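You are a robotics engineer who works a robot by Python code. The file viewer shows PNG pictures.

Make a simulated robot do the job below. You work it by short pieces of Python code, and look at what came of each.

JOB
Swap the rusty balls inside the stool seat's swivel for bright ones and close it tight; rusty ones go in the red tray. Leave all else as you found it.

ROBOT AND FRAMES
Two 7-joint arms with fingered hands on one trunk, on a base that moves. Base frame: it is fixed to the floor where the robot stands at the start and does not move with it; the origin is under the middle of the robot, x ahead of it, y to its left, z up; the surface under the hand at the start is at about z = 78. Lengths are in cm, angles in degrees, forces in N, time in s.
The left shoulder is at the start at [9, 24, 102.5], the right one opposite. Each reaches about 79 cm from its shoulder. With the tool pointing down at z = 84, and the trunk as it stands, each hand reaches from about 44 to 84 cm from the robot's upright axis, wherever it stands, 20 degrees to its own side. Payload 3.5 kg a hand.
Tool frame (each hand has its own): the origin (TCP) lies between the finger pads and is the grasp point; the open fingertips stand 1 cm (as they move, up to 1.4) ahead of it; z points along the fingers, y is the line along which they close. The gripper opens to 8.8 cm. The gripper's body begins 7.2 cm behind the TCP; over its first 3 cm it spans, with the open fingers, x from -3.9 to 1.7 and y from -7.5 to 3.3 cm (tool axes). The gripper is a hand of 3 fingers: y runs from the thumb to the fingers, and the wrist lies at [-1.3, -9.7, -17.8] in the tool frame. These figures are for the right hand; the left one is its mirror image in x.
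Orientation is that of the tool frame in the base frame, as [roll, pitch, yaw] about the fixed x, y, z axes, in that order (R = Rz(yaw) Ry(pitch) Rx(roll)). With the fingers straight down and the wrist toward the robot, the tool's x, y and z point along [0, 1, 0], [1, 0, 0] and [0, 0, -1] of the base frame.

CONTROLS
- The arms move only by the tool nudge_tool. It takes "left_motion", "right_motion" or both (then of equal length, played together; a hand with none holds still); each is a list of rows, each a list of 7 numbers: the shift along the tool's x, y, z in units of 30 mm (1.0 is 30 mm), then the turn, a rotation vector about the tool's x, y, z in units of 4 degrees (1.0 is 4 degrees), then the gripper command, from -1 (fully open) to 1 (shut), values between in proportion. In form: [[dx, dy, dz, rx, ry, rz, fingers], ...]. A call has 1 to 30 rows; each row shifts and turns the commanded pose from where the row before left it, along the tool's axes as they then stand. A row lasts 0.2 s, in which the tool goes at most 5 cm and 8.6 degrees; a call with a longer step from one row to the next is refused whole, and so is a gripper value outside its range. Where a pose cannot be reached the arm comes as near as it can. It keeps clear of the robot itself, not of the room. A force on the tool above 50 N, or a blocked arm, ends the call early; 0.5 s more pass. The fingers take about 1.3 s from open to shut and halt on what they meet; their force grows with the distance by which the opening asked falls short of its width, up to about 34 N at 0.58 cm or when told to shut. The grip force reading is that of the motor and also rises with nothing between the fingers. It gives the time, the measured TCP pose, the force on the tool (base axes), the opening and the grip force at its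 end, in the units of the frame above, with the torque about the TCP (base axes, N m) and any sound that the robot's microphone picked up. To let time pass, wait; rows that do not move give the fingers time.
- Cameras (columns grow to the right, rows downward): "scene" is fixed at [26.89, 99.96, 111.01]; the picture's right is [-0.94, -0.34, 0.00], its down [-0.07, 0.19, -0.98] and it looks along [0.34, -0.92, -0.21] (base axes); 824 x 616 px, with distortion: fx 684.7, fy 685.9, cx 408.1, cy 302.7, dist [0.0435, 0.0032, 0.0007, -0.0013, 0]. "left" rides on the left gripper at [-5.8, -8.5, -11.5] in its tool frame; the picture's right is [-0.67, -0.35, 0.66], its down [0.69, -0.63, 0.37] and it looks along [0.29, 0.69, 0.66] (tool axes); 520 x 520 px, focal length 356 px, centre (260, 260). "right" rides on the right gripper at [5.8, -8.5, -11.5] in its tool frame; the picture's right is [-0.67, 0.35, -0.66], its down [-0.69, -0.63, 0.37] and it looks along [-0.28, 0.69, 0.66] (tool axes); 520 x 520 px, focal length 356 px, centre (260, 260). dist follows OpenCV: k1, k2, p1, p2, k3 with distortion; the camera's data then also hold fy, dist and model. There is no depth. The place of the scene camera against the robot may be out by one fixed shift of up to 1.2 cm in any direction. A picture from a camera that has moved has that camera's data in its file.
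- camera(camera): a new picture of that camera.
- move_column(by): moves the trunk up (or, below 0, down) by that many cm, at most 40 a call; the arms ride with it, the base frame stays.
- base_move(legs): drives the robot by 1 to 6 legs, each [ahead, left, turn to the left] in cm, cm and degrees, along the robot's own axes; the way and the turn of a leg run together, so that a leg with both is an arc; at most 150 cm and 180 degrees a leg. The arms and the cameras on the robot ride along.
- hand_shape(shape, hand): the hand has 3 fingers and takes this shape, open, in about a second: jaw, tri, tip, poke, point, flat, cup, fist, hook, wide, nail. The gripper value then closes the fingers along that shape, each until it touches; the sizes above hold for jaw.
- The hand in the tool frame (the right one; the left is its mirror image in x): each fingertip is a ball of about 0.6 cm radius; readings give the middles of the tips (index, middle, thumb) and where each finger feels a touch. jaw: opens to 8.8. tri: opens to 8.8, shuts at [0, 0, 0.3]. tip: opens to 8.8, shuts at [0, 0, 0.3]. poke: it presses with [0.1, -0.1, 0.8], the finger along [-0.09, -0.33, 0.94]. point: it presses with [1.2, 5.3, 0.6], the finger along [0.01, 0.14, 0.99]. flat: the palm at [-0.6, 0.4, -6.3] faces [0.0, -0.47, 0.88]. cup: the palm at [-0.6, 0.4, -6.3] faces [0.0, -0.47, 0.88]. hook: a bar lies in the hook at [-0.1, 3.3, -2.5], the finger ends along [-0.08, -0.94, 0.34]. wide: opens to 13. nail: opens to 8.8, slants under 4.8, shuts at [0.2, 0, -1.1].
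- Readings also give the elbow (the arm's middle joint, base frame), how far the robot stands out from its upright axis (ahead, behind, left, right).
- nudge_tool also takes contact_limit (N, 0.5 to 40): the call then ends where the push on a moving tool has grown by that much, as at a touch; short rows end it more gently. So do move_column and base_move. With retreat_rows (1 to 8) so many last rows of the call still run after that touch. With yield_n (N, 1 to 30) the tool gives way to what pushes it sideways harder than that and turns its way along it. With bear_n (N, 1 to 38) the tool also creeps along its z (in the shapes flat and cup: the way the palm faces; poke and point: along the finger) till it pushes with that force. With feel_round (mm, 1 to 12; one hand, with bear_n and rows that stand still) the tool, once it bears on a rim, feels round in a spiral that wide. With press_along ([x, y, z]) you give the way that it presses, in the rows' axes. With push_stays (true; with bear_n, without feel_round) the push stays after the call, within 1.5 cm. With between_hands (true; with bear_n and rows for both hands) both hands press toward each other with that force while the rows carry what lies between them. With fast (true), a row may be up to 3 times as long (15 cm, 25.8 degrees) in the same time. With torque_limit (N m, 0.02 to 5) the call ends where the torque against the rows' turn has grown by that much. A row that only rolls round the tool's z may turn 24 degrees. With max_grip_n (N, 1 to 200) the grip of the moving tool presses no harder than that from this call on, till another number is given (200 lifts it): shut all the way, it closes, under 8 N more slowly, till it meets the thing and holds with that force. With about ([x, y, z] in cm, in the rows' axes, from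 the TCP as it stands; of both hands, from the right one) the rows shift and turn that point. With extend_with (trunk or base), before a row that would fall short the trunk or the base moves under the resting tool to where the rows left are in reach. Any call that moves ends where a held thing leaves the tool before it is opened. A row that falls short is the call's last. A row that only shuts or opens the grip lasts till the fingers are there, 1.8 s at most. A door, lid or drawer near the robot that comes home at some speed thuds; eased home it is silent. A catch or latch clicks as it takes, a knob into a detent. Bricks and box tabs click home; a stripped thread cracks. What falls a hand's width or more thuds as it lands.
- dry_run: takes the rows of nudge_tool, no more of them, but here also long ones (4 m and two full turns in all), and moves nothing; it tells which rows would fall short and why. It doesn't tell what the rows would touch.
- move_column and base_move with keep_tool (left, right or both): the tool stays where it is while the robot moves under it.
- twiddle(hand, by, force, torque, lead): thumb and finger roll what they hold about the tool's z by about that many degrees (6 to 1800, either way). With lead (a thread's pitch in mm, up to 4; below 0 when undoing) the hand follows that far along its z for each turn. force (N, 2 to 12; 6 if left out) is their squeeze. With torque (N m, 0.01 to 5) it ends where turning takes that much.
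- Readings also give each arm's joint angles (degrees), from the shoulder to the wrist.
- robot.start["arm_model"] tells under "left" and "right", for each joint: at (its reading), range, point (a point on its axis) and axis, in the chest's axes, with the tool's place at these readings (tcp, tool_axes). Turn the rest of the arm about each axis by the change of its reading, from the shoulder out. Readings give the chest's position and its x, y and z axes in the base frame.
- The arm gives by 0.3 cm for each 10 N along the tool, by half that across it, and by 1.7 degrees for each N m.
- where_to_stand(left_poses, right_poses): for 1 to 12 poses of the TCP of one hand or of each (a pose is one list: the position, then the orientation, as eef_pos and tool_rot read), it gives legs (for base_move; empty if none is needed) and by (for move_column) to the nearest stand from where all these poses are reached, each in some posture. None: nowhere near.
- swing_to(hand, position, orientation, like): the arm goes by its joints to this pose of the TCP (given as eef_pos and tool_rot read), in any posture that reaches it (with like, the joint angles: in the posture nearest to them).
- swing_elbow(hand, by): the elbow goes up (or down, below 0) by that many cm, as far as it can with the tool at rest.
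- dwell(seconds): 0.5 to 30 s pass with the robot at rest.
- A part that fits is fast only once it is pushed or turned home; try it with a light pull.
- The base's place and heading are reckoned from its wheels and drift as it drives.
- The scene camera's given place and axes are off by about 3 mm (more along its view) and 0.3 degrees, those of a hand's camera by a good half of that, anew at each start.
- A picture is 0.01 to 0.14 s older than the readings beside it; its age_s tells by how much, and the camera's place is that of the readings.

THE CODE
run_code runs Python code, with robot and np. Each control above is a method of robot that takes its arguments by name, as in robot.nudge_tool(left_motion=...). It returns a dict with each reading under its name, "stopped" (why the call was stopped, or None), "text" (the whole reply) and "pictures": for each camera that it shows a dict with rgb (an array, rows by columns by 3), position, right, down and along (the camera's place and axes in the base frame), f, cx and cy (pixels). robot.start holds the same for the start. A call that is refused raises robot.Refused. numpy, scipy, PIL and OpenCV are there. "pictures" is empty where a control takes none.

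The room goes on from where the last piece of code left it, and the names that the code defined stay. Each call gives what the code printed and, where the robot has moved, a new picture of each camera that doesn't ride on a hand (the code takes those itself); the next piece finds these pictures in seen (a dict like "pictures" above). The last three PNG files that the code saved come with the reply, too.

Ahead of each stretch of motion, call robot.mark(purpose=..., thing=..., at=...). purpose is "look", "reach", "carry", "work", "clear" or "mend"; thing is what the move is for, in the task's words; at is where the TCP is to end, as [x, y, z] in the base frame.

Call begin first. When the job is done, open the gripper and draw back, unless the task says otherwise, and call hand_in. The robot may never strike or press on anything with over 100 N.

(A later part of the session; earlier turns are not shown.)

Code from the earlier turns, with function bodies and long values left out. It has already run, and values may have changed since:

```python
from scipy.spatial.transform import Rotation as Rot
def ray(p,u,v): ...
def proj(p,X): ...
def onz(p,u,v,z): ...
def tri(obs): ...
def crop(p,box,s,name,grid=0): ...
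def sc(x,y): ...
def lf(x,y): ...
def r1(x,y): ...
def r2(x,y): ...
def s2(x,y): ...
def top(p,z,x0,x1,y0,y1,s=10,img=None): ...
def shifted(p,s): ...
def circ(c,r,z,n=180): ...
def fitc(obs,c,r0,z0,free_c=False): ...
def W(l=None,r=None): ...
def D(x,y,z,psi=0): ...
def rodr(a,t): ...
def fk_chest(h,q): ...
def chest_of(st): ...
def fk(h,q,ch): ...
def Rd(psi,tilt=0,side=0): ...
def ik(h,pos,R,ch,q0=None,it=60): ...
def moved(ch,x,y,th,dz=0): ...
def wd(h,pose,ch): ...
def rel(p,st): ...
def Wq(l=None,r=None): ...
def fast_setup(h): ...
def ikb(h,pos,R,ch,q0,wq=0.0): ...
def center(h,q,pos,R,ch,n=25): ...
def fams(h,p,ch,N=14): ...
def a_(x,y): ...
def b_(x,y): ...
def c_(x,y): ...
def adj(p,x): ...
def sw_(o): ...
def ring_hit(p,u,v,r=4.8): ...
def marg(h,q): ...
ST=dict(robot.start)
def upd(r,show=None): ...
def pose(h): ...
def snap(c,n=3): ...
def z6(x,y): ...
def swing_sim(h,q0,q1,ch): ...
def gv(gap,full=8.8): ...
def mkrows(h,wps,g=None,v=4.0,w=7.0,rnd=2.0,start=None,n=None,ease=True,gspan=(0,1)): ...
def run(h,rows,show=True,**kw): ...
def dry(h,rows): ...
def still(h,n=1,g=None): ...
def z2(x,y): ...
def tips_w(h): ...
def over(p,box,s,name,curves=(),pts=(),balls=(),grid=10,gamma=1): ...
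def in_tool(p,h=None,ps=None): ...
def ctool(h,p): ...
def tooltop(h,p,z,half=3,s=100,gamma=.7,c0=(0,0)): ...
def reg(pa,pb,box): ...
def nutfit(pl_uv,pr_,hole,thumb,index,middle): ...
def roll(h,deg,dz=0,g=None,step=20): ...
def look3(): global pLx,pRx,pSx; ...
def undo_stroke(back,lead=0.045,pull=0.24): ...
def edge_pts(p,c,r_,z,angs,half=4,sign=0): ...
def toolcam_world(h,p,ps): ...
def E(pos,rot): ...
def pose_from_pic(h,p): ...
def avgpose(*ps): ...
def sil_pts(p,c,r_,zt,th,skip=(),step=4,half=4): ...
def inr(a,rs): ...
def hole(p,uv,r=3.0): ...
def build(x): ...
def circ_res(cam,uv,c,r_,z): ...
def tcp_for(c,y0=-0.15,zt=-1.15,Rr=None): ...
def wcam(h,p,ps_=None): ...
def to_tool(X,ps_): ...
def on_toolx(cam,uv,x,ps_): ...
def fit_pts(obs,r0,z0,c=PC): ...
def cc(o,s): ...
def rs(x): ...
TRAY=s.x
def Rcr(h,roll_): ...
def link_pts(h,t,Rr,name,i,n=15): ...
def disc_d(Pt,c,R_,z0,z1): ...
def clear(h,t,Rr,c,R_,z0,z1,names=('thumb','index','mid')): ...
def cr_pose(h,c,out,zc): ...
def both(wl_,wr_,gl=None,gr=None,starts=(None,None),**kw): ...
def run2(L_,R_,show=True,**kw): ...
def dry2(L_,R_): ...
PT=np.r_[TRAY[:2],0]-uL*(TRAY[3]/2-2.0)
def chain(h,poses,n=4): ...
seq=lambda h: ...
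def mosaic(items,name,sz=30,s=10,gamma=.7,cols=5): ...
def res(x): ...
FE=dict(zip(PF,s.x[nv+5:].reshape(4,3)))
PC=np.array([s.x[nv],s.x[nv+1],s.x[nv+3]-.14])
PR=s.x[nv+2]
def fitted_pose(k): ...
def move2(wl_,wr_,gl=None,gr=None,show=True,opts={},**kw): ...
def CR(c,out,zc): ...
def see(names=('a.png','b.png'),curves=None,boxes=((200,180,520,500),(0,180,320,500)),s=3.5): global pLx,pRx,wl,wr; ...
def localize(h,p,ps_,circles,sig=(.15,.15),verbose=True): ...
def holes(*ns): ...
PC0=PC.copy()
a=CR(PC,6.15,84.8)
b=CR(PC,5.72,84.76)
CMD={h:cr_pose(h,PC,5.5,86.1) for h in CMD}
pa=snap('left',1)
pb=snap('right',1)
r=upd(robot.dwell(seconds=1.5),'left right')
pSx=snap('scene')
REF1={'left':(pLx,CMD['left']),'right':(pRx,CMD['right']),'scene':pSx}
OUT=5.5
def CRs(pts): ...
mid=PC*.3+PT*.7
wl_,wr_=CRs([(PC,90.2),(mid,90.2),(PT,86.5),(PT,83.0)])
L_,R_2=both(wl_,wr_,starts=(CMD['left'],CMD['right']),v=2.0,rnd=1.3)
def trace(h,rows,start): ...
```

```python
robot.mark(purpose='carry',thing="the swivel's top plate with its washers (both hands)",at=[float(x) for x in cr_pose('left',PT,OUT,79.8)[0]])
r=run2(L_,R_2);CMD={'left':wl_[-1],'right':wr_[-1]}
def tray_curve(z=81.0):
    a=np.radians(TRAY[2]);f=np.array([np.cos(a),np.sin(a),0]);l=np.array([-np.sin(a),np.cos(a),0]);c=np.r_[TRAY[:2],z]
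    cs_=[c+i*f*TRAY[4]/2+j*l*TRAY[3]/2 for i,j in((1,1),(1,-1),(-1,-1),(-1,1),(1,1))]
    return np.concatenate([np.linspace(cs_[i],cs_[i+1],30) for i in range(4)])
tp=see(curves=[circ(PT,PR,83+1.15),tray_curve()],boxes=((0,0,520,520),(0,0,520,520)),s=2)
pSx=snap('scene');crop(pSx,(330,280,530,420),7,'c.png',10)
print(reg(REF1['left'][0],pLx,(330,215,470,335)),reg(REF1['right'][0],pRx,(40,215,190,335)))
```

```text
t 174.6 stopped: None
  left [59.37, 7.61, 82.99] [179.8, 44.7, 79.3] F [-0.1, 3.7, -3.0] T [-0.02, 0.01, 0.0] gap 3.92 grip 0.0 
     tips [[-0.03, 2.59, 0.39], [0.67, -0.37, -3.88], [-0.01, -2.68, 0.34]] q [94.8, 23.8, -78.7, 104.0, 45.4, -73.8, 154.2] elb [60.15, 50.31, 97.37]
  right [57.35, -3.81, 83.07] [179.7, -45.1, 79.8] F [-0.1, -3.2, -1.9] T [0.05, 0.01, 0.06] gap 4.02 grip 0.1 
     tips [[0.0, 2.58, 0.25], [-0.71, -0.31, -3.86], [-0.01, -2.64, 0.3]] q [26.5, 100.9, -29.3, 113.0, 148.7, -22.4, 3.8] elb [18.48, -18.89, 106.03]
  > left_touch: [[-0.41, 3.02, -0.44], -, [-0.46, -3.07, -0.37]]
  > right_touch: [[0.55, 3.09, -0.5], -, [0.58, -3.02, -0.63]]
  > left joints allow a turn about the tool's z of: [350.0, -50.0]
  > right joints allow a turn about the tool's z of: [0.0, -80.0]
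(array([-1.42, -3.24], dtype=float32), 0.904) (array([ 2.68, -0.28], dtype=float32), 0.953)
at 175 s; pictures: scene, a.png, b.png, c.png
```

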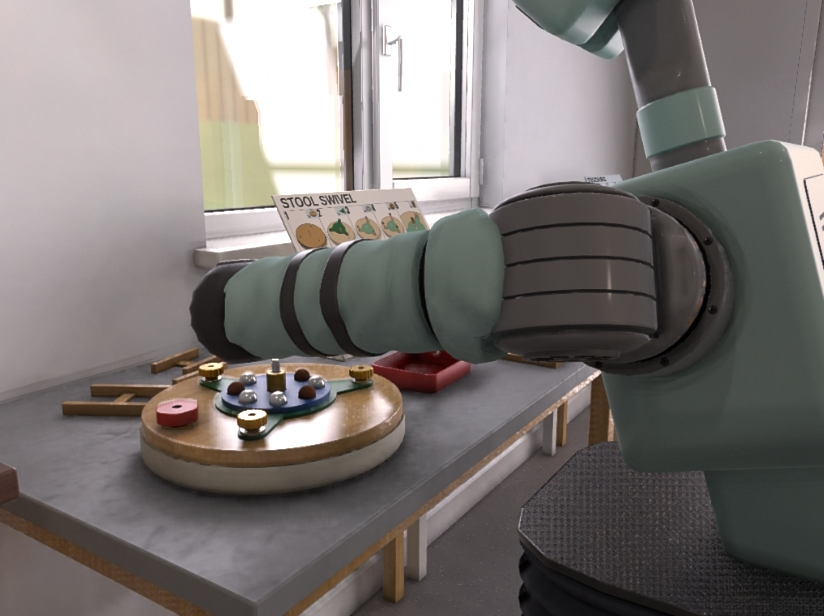

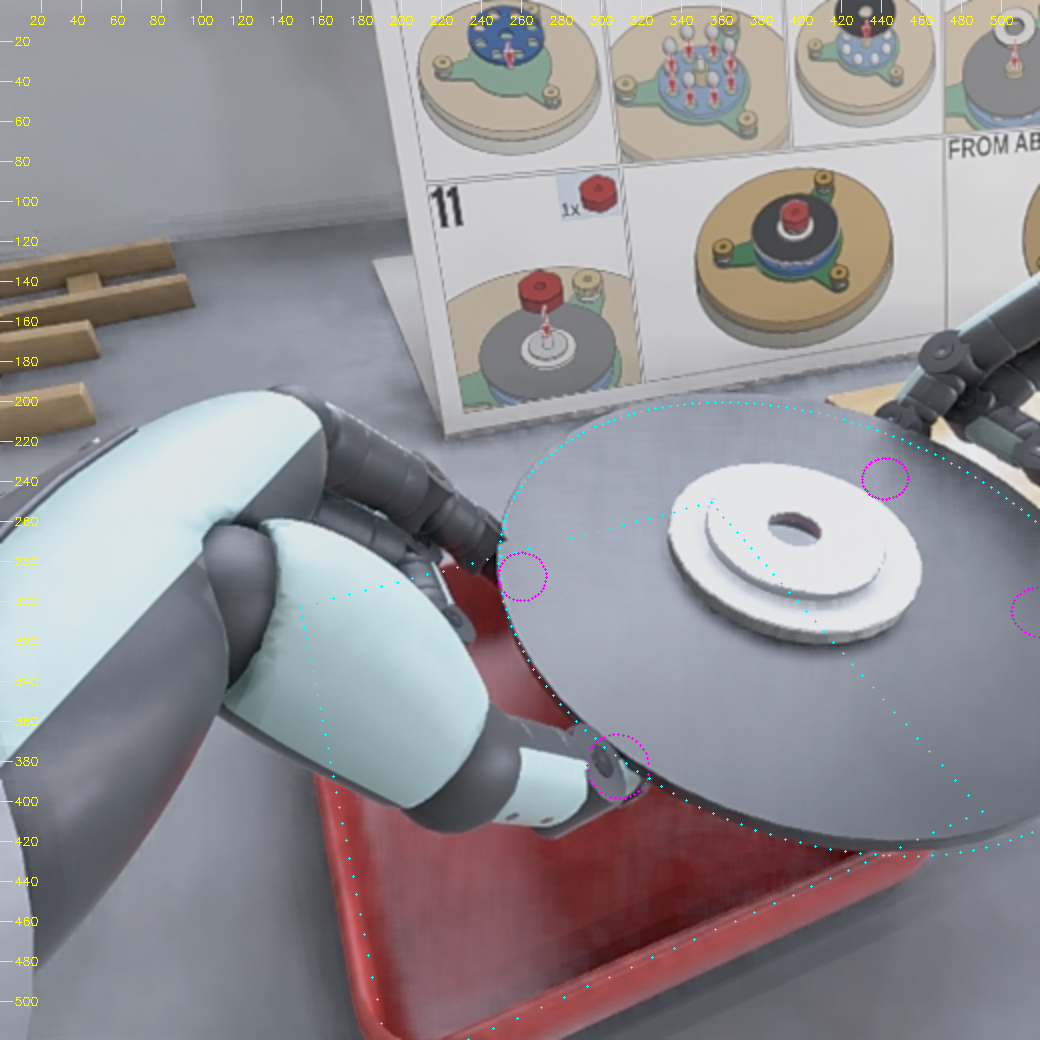

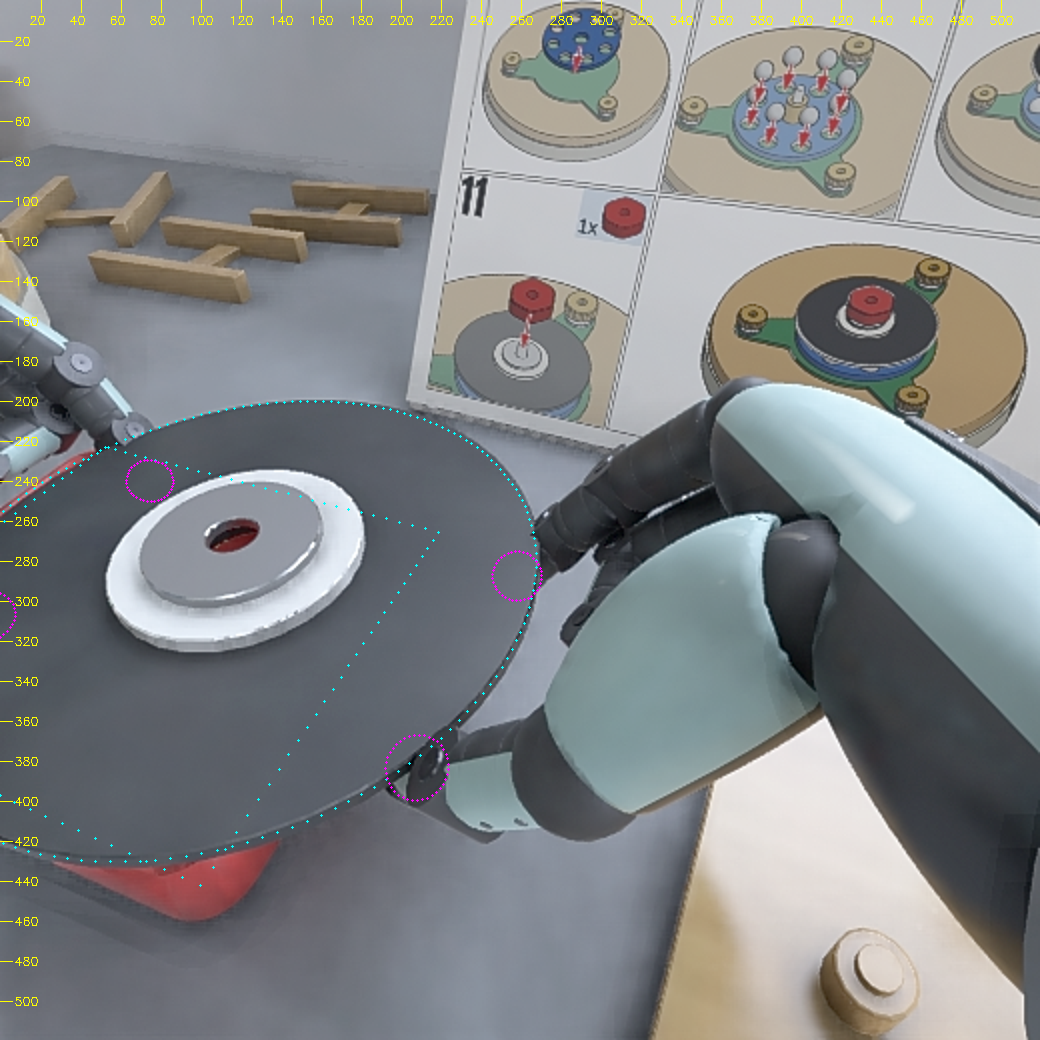

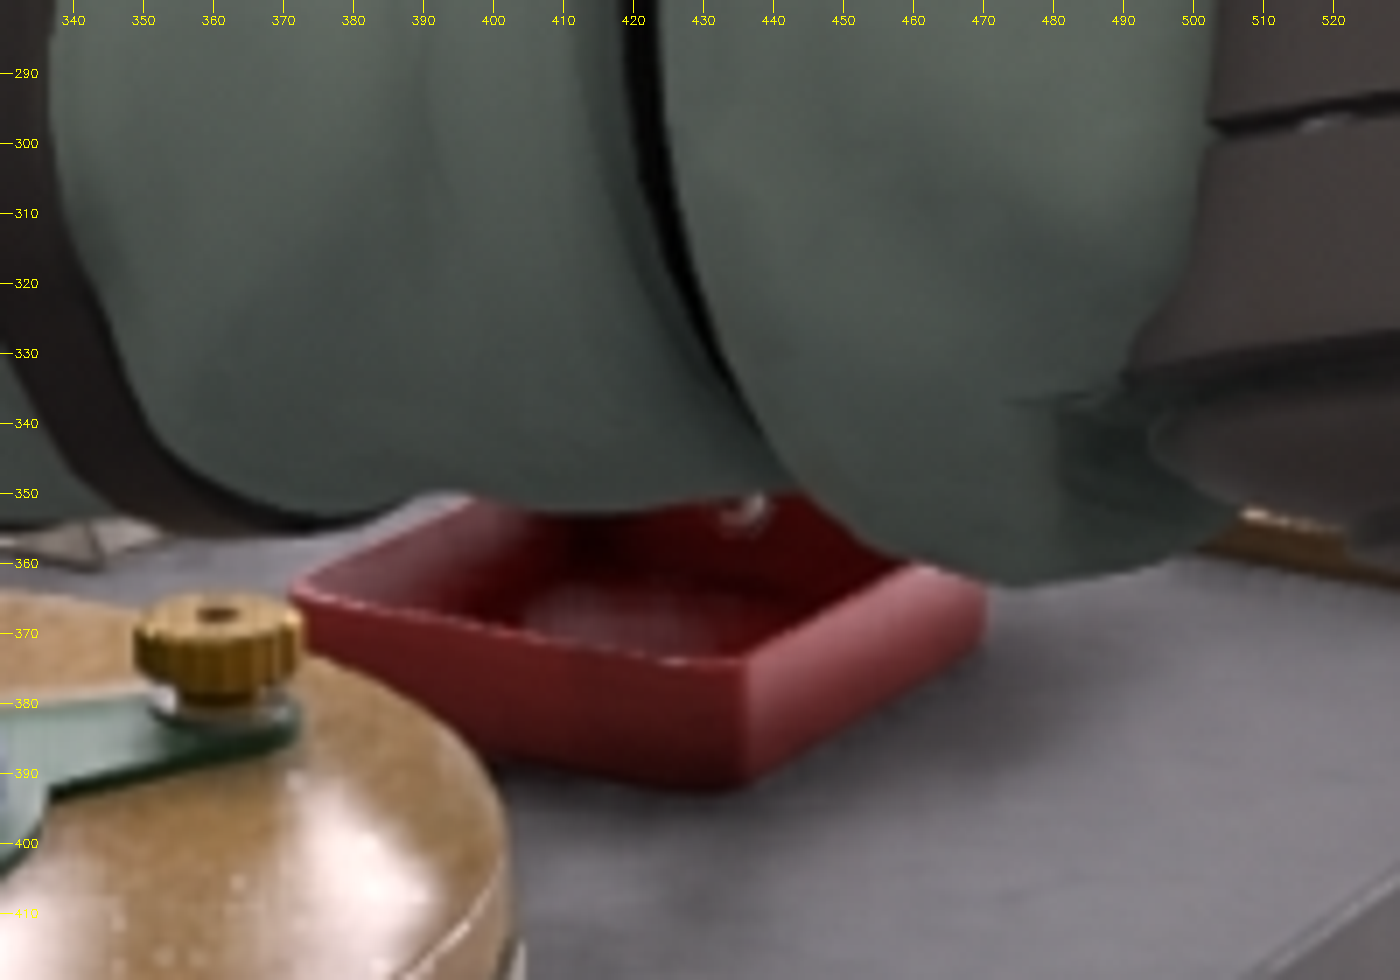

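```python
r=move2(*CR(PT,OUT,80.9),v=0.7)
print(ST['left_elbow'],ST['right_elbow'])
if ST['left_elbow'][2]>92:
    L_,R_2=both(*CR(PT,OUT,79.55),starts=(CMD['left'],CMD['right']),v=0.25)
    r=run2(L_+still('left',2),R_2+still('right',2),contact_limit=8)
    CMD={h:cr_pose(h,PT,OUT,79.55) for h in CMD}
    print(r.get('left_mean force'),r.get('right_mean force'))
tp=see(curves=[circ(PT,PR,81.27),tray_curve()],boxes=((0,0,520,520),(0,0,520,520)),s=2)
```

```text
t 175.8 stopped: None
  left [59.34, 7.6, 80.89] [180.0, 44.9, 79.4] F [1.3, 1.9, -2.1] T [-0.02, 0.02, 0.01] gap 4.1 grip 0.0 
     tips [[0.0, 2.61, 0.31], [0.67, -0.37, -3.88], [-0.11, -2.77, 0.21]] q [90.0, 22.4, -77.2, 102.9, 42.0, -73.9, 151.8] elb [59.81, 50.73, 94.8]
  right [57.33, -3.78, 81.01] [179.6, -45.1, 80.0] F [-1.2, -1.8, -2.5] T [-0.02, -0.06, 0.08] gap 4.0 grip 0.1 
     tips [[0.01, 2.62, 0.43], [-0.71, -0.31, -3.86], [0.0, -2.86, 0.26]] q [26.4, 98.1, -30.6, 112.1, 146.0, -21.6, 3.1] elb [18.61, -18.89, 104.58]
  > left_touch: [[-0.43, 2.9, -0.36], -, [-0.75, -3.1, -0.65]]
  > right_touch: [[0.38, 3.2, -0.34], -, [0.43, -3.01, -0.48]]
  > left joints allow a turn about the tool's z of: [350.0, -50.0]
  > right joints allow a turn about the tool's z of: [0.0, -80.0]
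[59.81, 50.73, 94.8] [18.61, -18.89, 104.58]
t 178.6 stopped: None
  left [59.38, 7.69, 79.51] [179.8, 44.9, 79.3] F [-0.7, -0.8, -0.3] T [0.0, 0.03, 0.03] gap 3.79 grip 0.0 
     tips [[0.03, 2.56, 0.35], [0.67, -0.37, -3.88], [-0.03, -2.61, 0.3]] q [88.4, 21.9, -77.8, 101.9, 39.7, -72.8, 151.5] elb [59.57, 50.56, 93.67]
  right [57.39, -3.69, 79.6] [179.6, -44.9, 79.9] F [0.6, 0.0, 0.0] T [0.0, 0.0, -0.02] gap 3.94 grip 0.0 
     tips [[0.01, 2.62, 0.43], [-0.71, -0.31, -3.86], [0.03, -2.75, 0.25]] q [26.7, 96.2, -32.0, 111.4, 143.9, -21.1, 3.1] elb [19.13, -18.93, 103.42]
  > left joints allow a turn about the tool's z of: [350.0, -50.0]
  > right joints allow a turn about the tool's z of: [0.0, -80.0]
[0.0, -0.02, -0.02] [0.14, 0.21, 0.18]
at 179 s; pictures: scene, a.png, b.png
```

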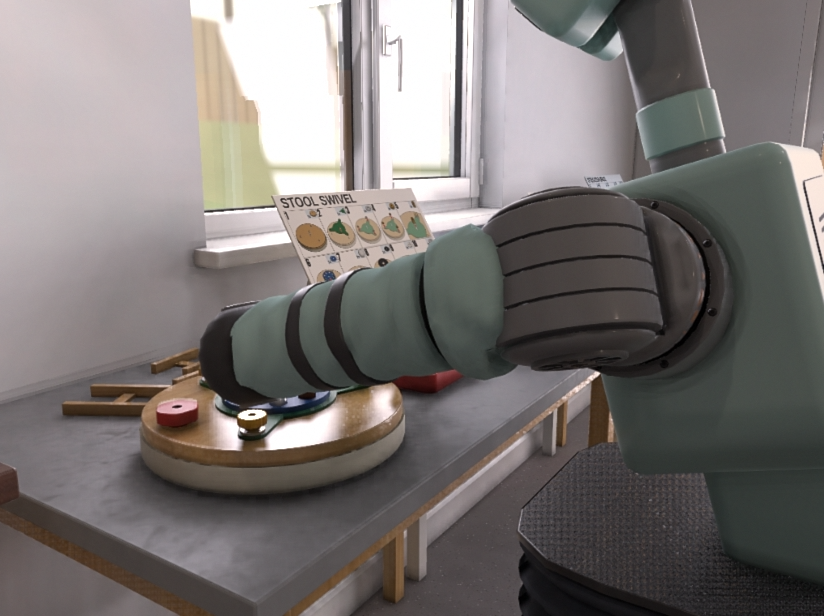

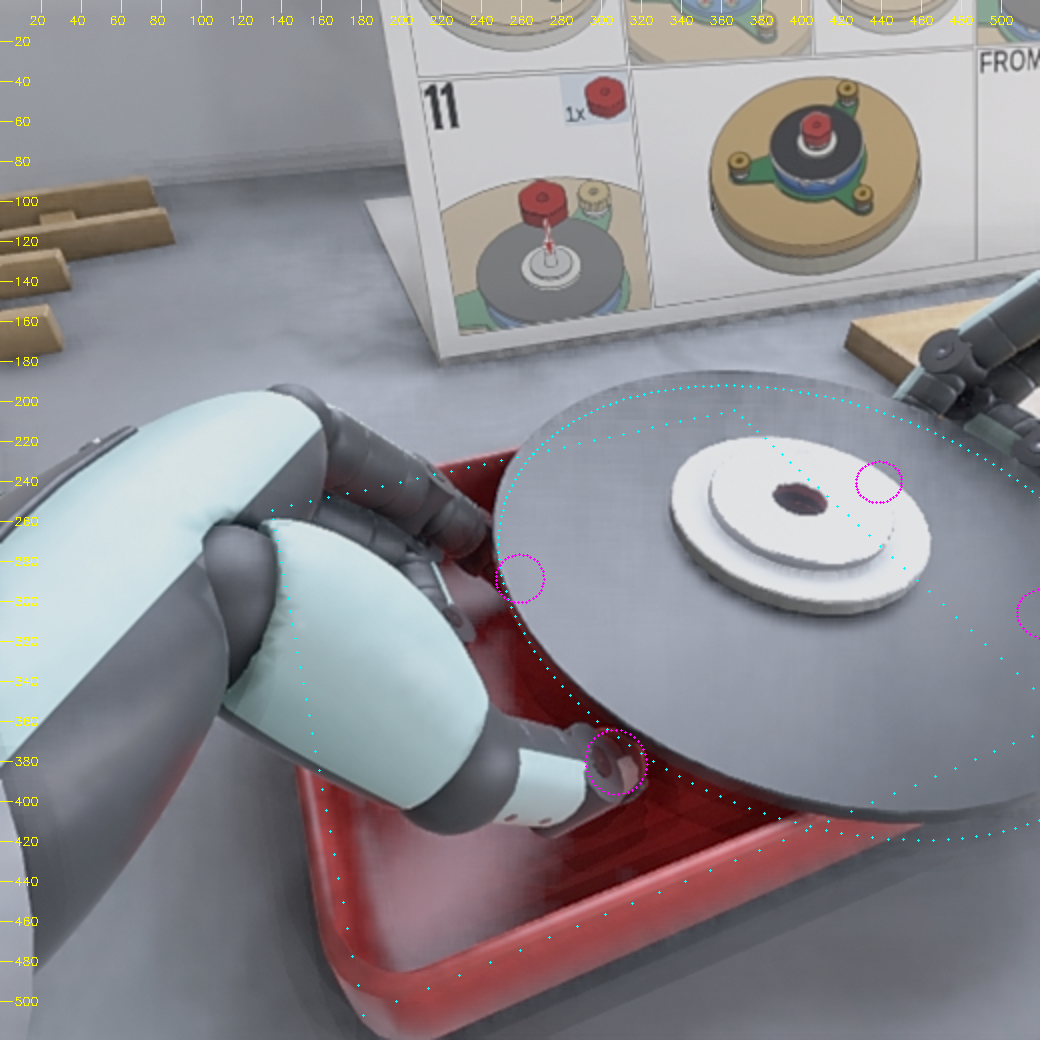

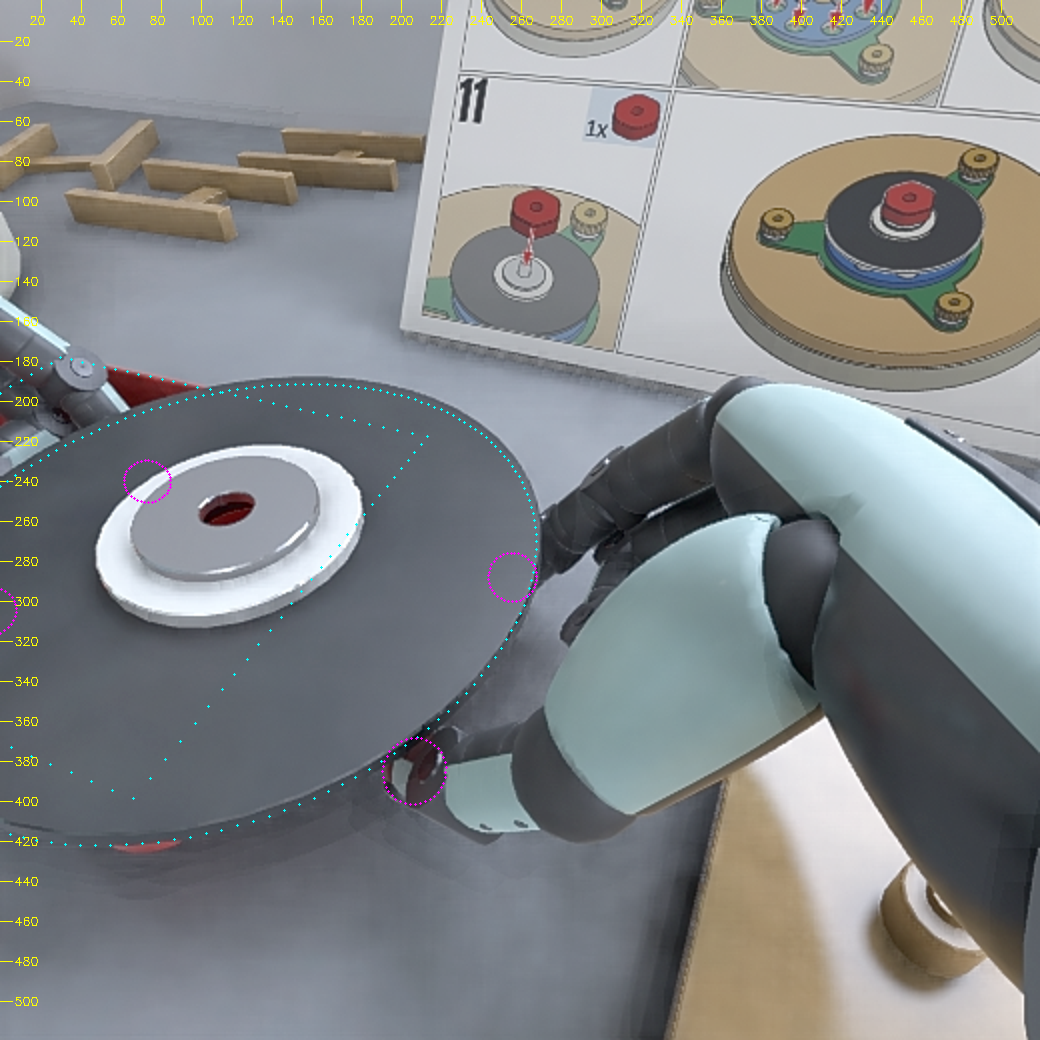

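```python
REF2={'left':(pLx,CMD['left'],pose('left')),'right':(pRx,CMD['right'],pose('right'))}
robot.mark(purpose='clear',thing="the swivel's top plate",at=[float(x) for x in cr_pose('left',PT,8.5,88)[0]])
a=CR(PT,7.45,81.5);b=CR(PT,8.2,83.5);c=CR(PT,8.8,88)
r=move2(a[0]+b[0]+c[0],a[1]+b[1]+c[1],v=1.5,rnd=.4)
tp=see(curves=[circ(PT,PR,81.27),tray_curve()],boxes=((0,0,520,520),(0,0,520,520)),s=2)
REF3={'left':(pLx,CMD['left'],pose('left')),'right':(pRx,CMD['right'],pose('right'))}
ch=chest_of(ST)
q0=np.array(ST['left_joint angles'])
q1,e=ikb('left',[66,53,93],Rd(-60),ch,[120,85,-105,125,95,-35,45]);print(q1,e)
swing_sim('left',q0,q1,ch)
```

```text
t 180.6 stopped: None
  left [59.87, 10.88, 87.94] [180.0, 44.8, 79.5] F [-0.7, 0.4, -0.1] T [-0.01, 0.05, 0.01] gap 3.79 grip 0.1 
     tips [[0.03, 2.56, 0.35], [0.67, -0.37, -3.88], [-0.03, -2.61, 0.3]] q [94.6, 30.5, -71.8, 112.0, 53.2, -78.8, 150.8] elb [60.87, 53.5, 99.05]
  right [56.58, -7.0, 88.17] [179.5, -45.0, 80.0] F [0.5, 0.6, -0.5] T [0.04, -0.01, 0.02] gap 3.94 grip 0.1 
     tips [[0.01, 2.62, 0.43], [-0.71, -0.31, -3.86], [0.03, -2.75, 0.25]] q [3.8, 95.3, 5.7, 107.7, 142.0, -40.4, 19.9] elb [16.18, -18.95, 104.15]
  > left joints allow a turn about the tool's z of: [360.0, -30.0]
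  > right joints allow a turn about the tool's z of: [110.0, -70.0]
[117.33 107.57 -95.46 127.85 120.47 -53.45   9.87] 0.9949126487809846
0.0 tcp [59.5 10.9 88. ] fing [64. 10. 88.] thumb [55. 12. 88.] cam [ 52.  16. 100.] elb [61. 53. 99.]
0.1 tcp [62.3 15.4 86.8] fing [67. 14. 87.] thumb [57. 17. 87.] cam [54. 19. 99.] elb [ 61.  57. 101.]
0.2 tcp [64.6 20.3 86.1] fing [69. 18. 86.] thumb [60. 22. 86.] cam [56. 23. 98.] elb [ 61.  60. 104.]
0.3 tcp [66.5 25.3 86. ] fing [71. 23. 86.] thumb [62. 28. 86.] cam [57. 27. 98.] elb [ 61.  64. 106.]
0.4 tcp [67.8 30.3 86.4] fing [72. 28. 86.] thumb [64. 33. 86.] cam [58. 31. 99.] elb [ 59.  67. 108.]
0.5 tcp [68.5 35.1 87.1] fing [73. 32. 87.] thumb [64. 38. 87.] cam [59. 36. 99.] elb [ 58.  70. 110.]
0.6 tcp [68.7 39.6 88. ] fing [72. 36. 88.] thumb [65. 43. 88.] cam [ 59.  40. 100.] elb [ 55.  73. 111.]
0.7 tcp [68.4 43.6 89.1] fing [72. 40. 89.] thumb [65. 47. 90.] cam [ 59.  45. 101.] elb [ 53.  76. 112.]
0.8 tcp [67.8 47.2 90.3] fing [71. 43. 90.] thumb [65. 51. 91.] cam [ 58.  49. 102.] elb [ 50.  79. 113.]
0.9 tcp [66.9 50.2 91.5] fing [70. 46. 91.] thumb [64. 54. 92.] cam [ 57.  53. 103.] elb [ 46.  81. 113.]
1.0 tcp [65.8 52.7 92.7] fing [68. 48. 93.] thumb [63. 57. 93.] cam [ 56.  57. 104.] elb [ 43.  83. 113.]
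at 181 s; pictures: scene, a.png, b.png
```

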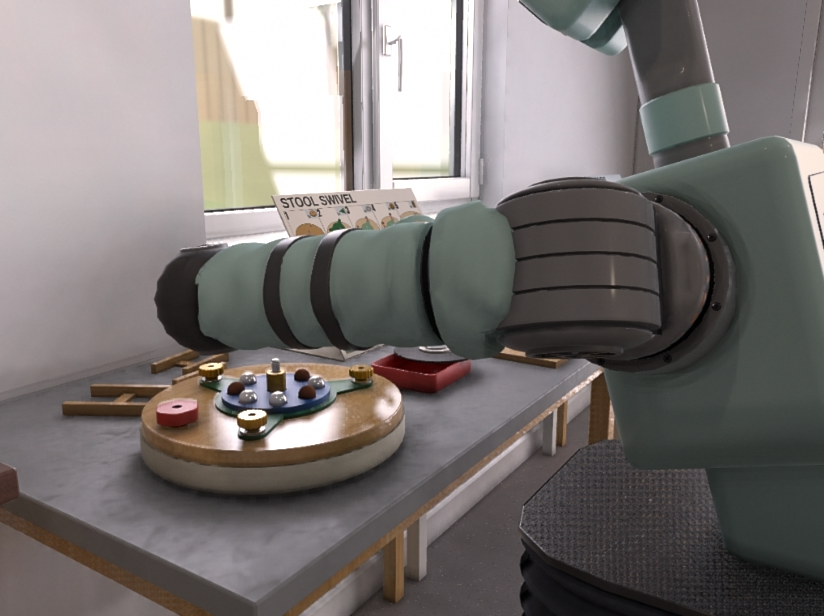

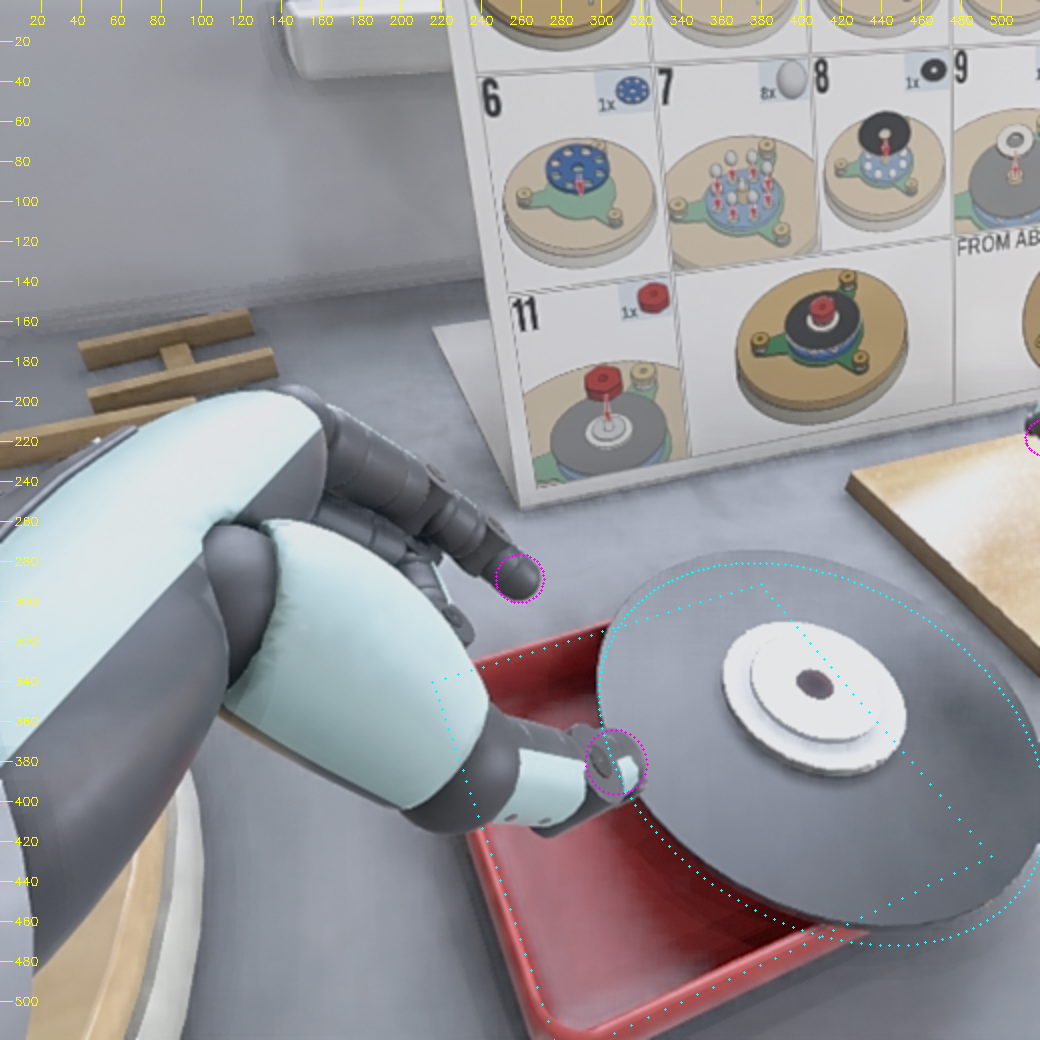

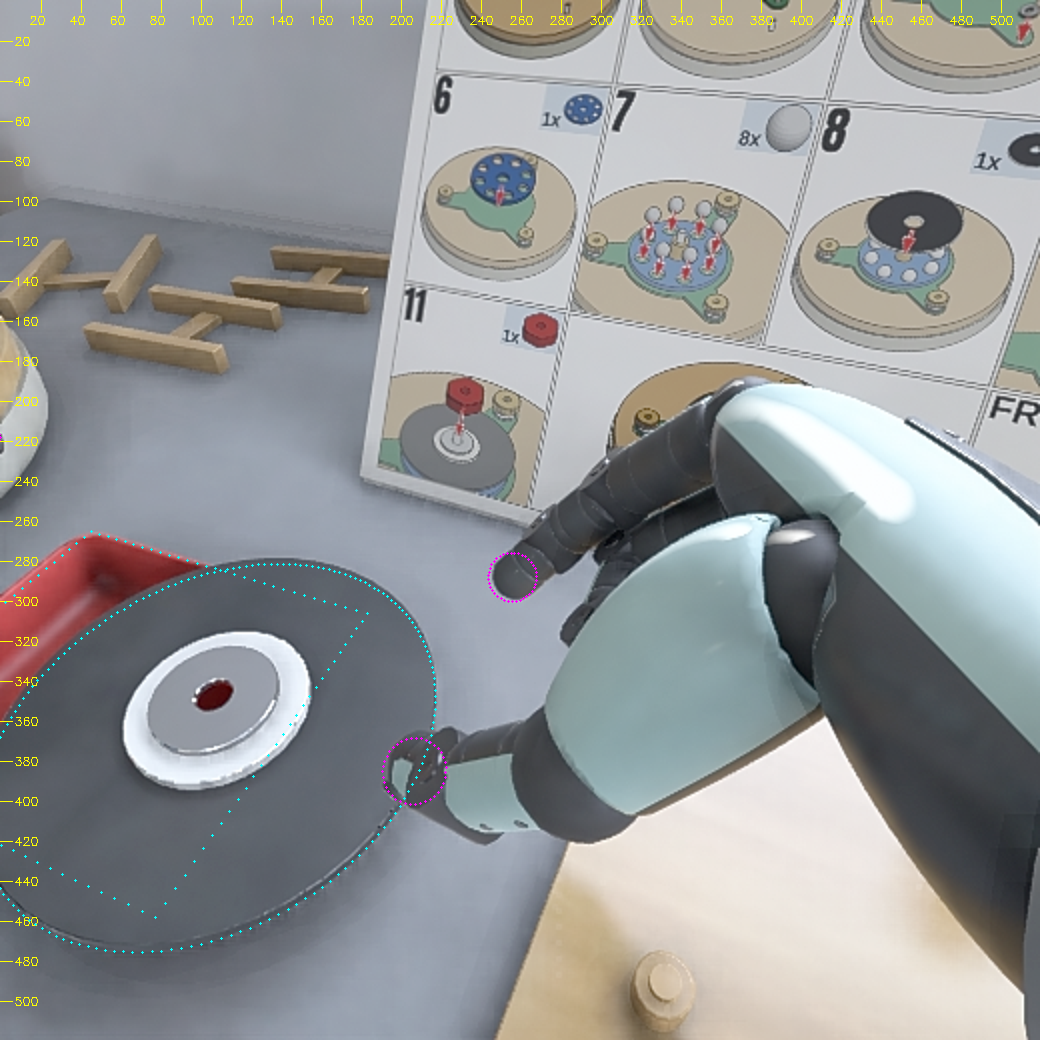

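```python
def ballpos(phi,r_=4.8): return np.array([PC0[0]+r_*np.cos(np.radians(phi)),PC0[1]+r_*np.sin(np.radians(phi)),84.5])
bA=ballpos(258)
wl_=[([62,20,94.5],Rd(-25,side=-32)),([66,53,93],Rd(-60))]
wr_=[([58.5,2,93],Rd(5,side=32)),([65.5,26,92.5],Rd(48,side=2)),([bA[0],bA[1],90.0],Rd(50))]
CMD={'left':avgpose(pose('left'),pose_from_pic('left',pLx)),'right':avgpose(pose('right'),pose_from_pic('right',pRx))}
L_,R_2=both(wl_,wr_,gr=gv(3.3),starts=(CMD['left'],CMD['right']),v=3.8,w=7,rnd=2.5)
r=dry2(L_,R_2)
if 'every row is in reach' in r['text']:
    robot.mark(purpose='reach',thing='first rusty ball',at=[float(bA[0]),float(bA[1]),85.1])
    r=run2(L_,R_2);CMD={'left':(np.array(wl_[-1][0],float),wl_[-1][1]),'right':(np.array(wr_[-1][0],float),wr_[-1][1])}
    tp=see(curves=[circ(PC0,6.17,84.1)]+[circ(FE[n],.355,85.26,20) for n in('n1','n2','n3')],boxes=((0,0,520,520),(0,0,520,520)),s=2.2)
    pSx=snap('scene');crop(pSx,(190,330,370,440),8,'c.png',10)
```

```text
DRY 15 every row is in reach
left fingertips at the last pose, as now bent (base frame): [[67.3, 50.8, 92.6], [66.5, 53.7, 96.9], [64.6, 55.3, 92.7]]
right fingertips at the last pose, as now bent (base frame): [[68.2, 31.7, 89.6], [66.8, 29.0, 93.9], [64.7, 27.7, 89.7]]
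t 184.8 stopped: None
  left [65.88, 52.95, 92.75] [-180.0, 0.0, 30.1] F [-0.1, -0.1, -0.1] T [0.02, -0.04, 0.01] gap 3.79 grip 0.1 
     tips [[0.03, 2.56, 0.35], [0.67, -0.37, -3.88], [-0.03, -2.61, 0.3]] q [82.5, 107.6, -56.1, 126.5, 127.7, -58.4, 9.0] elb [43.19, 83.78, 111.73]
  right [66.48, 29.76, 89.93] [180.0, 0.1, 139.9] F [-0.8, 0.0, -0.7] T [-0.01, 0.01, 0.0] gap 3.27 grip 0.0 
     tips [[-0.06, 2.21, 0.45], [-0.71, -0.31, -3.86], [0.0, -2.38, 0.31]] q [92.6, 39.4, -53.0, 102.7, 99.2, -85.0, 42.5] elb [47.91, -2.71, 99.74]
  > left joints allow a turn about the tool's z of: [60.0, -100.0]
  > right joints allow a turn about the tool's z of: [120.0, -90.0]
at 185 s; pictures: scene, a.png, b.png, c.png
```

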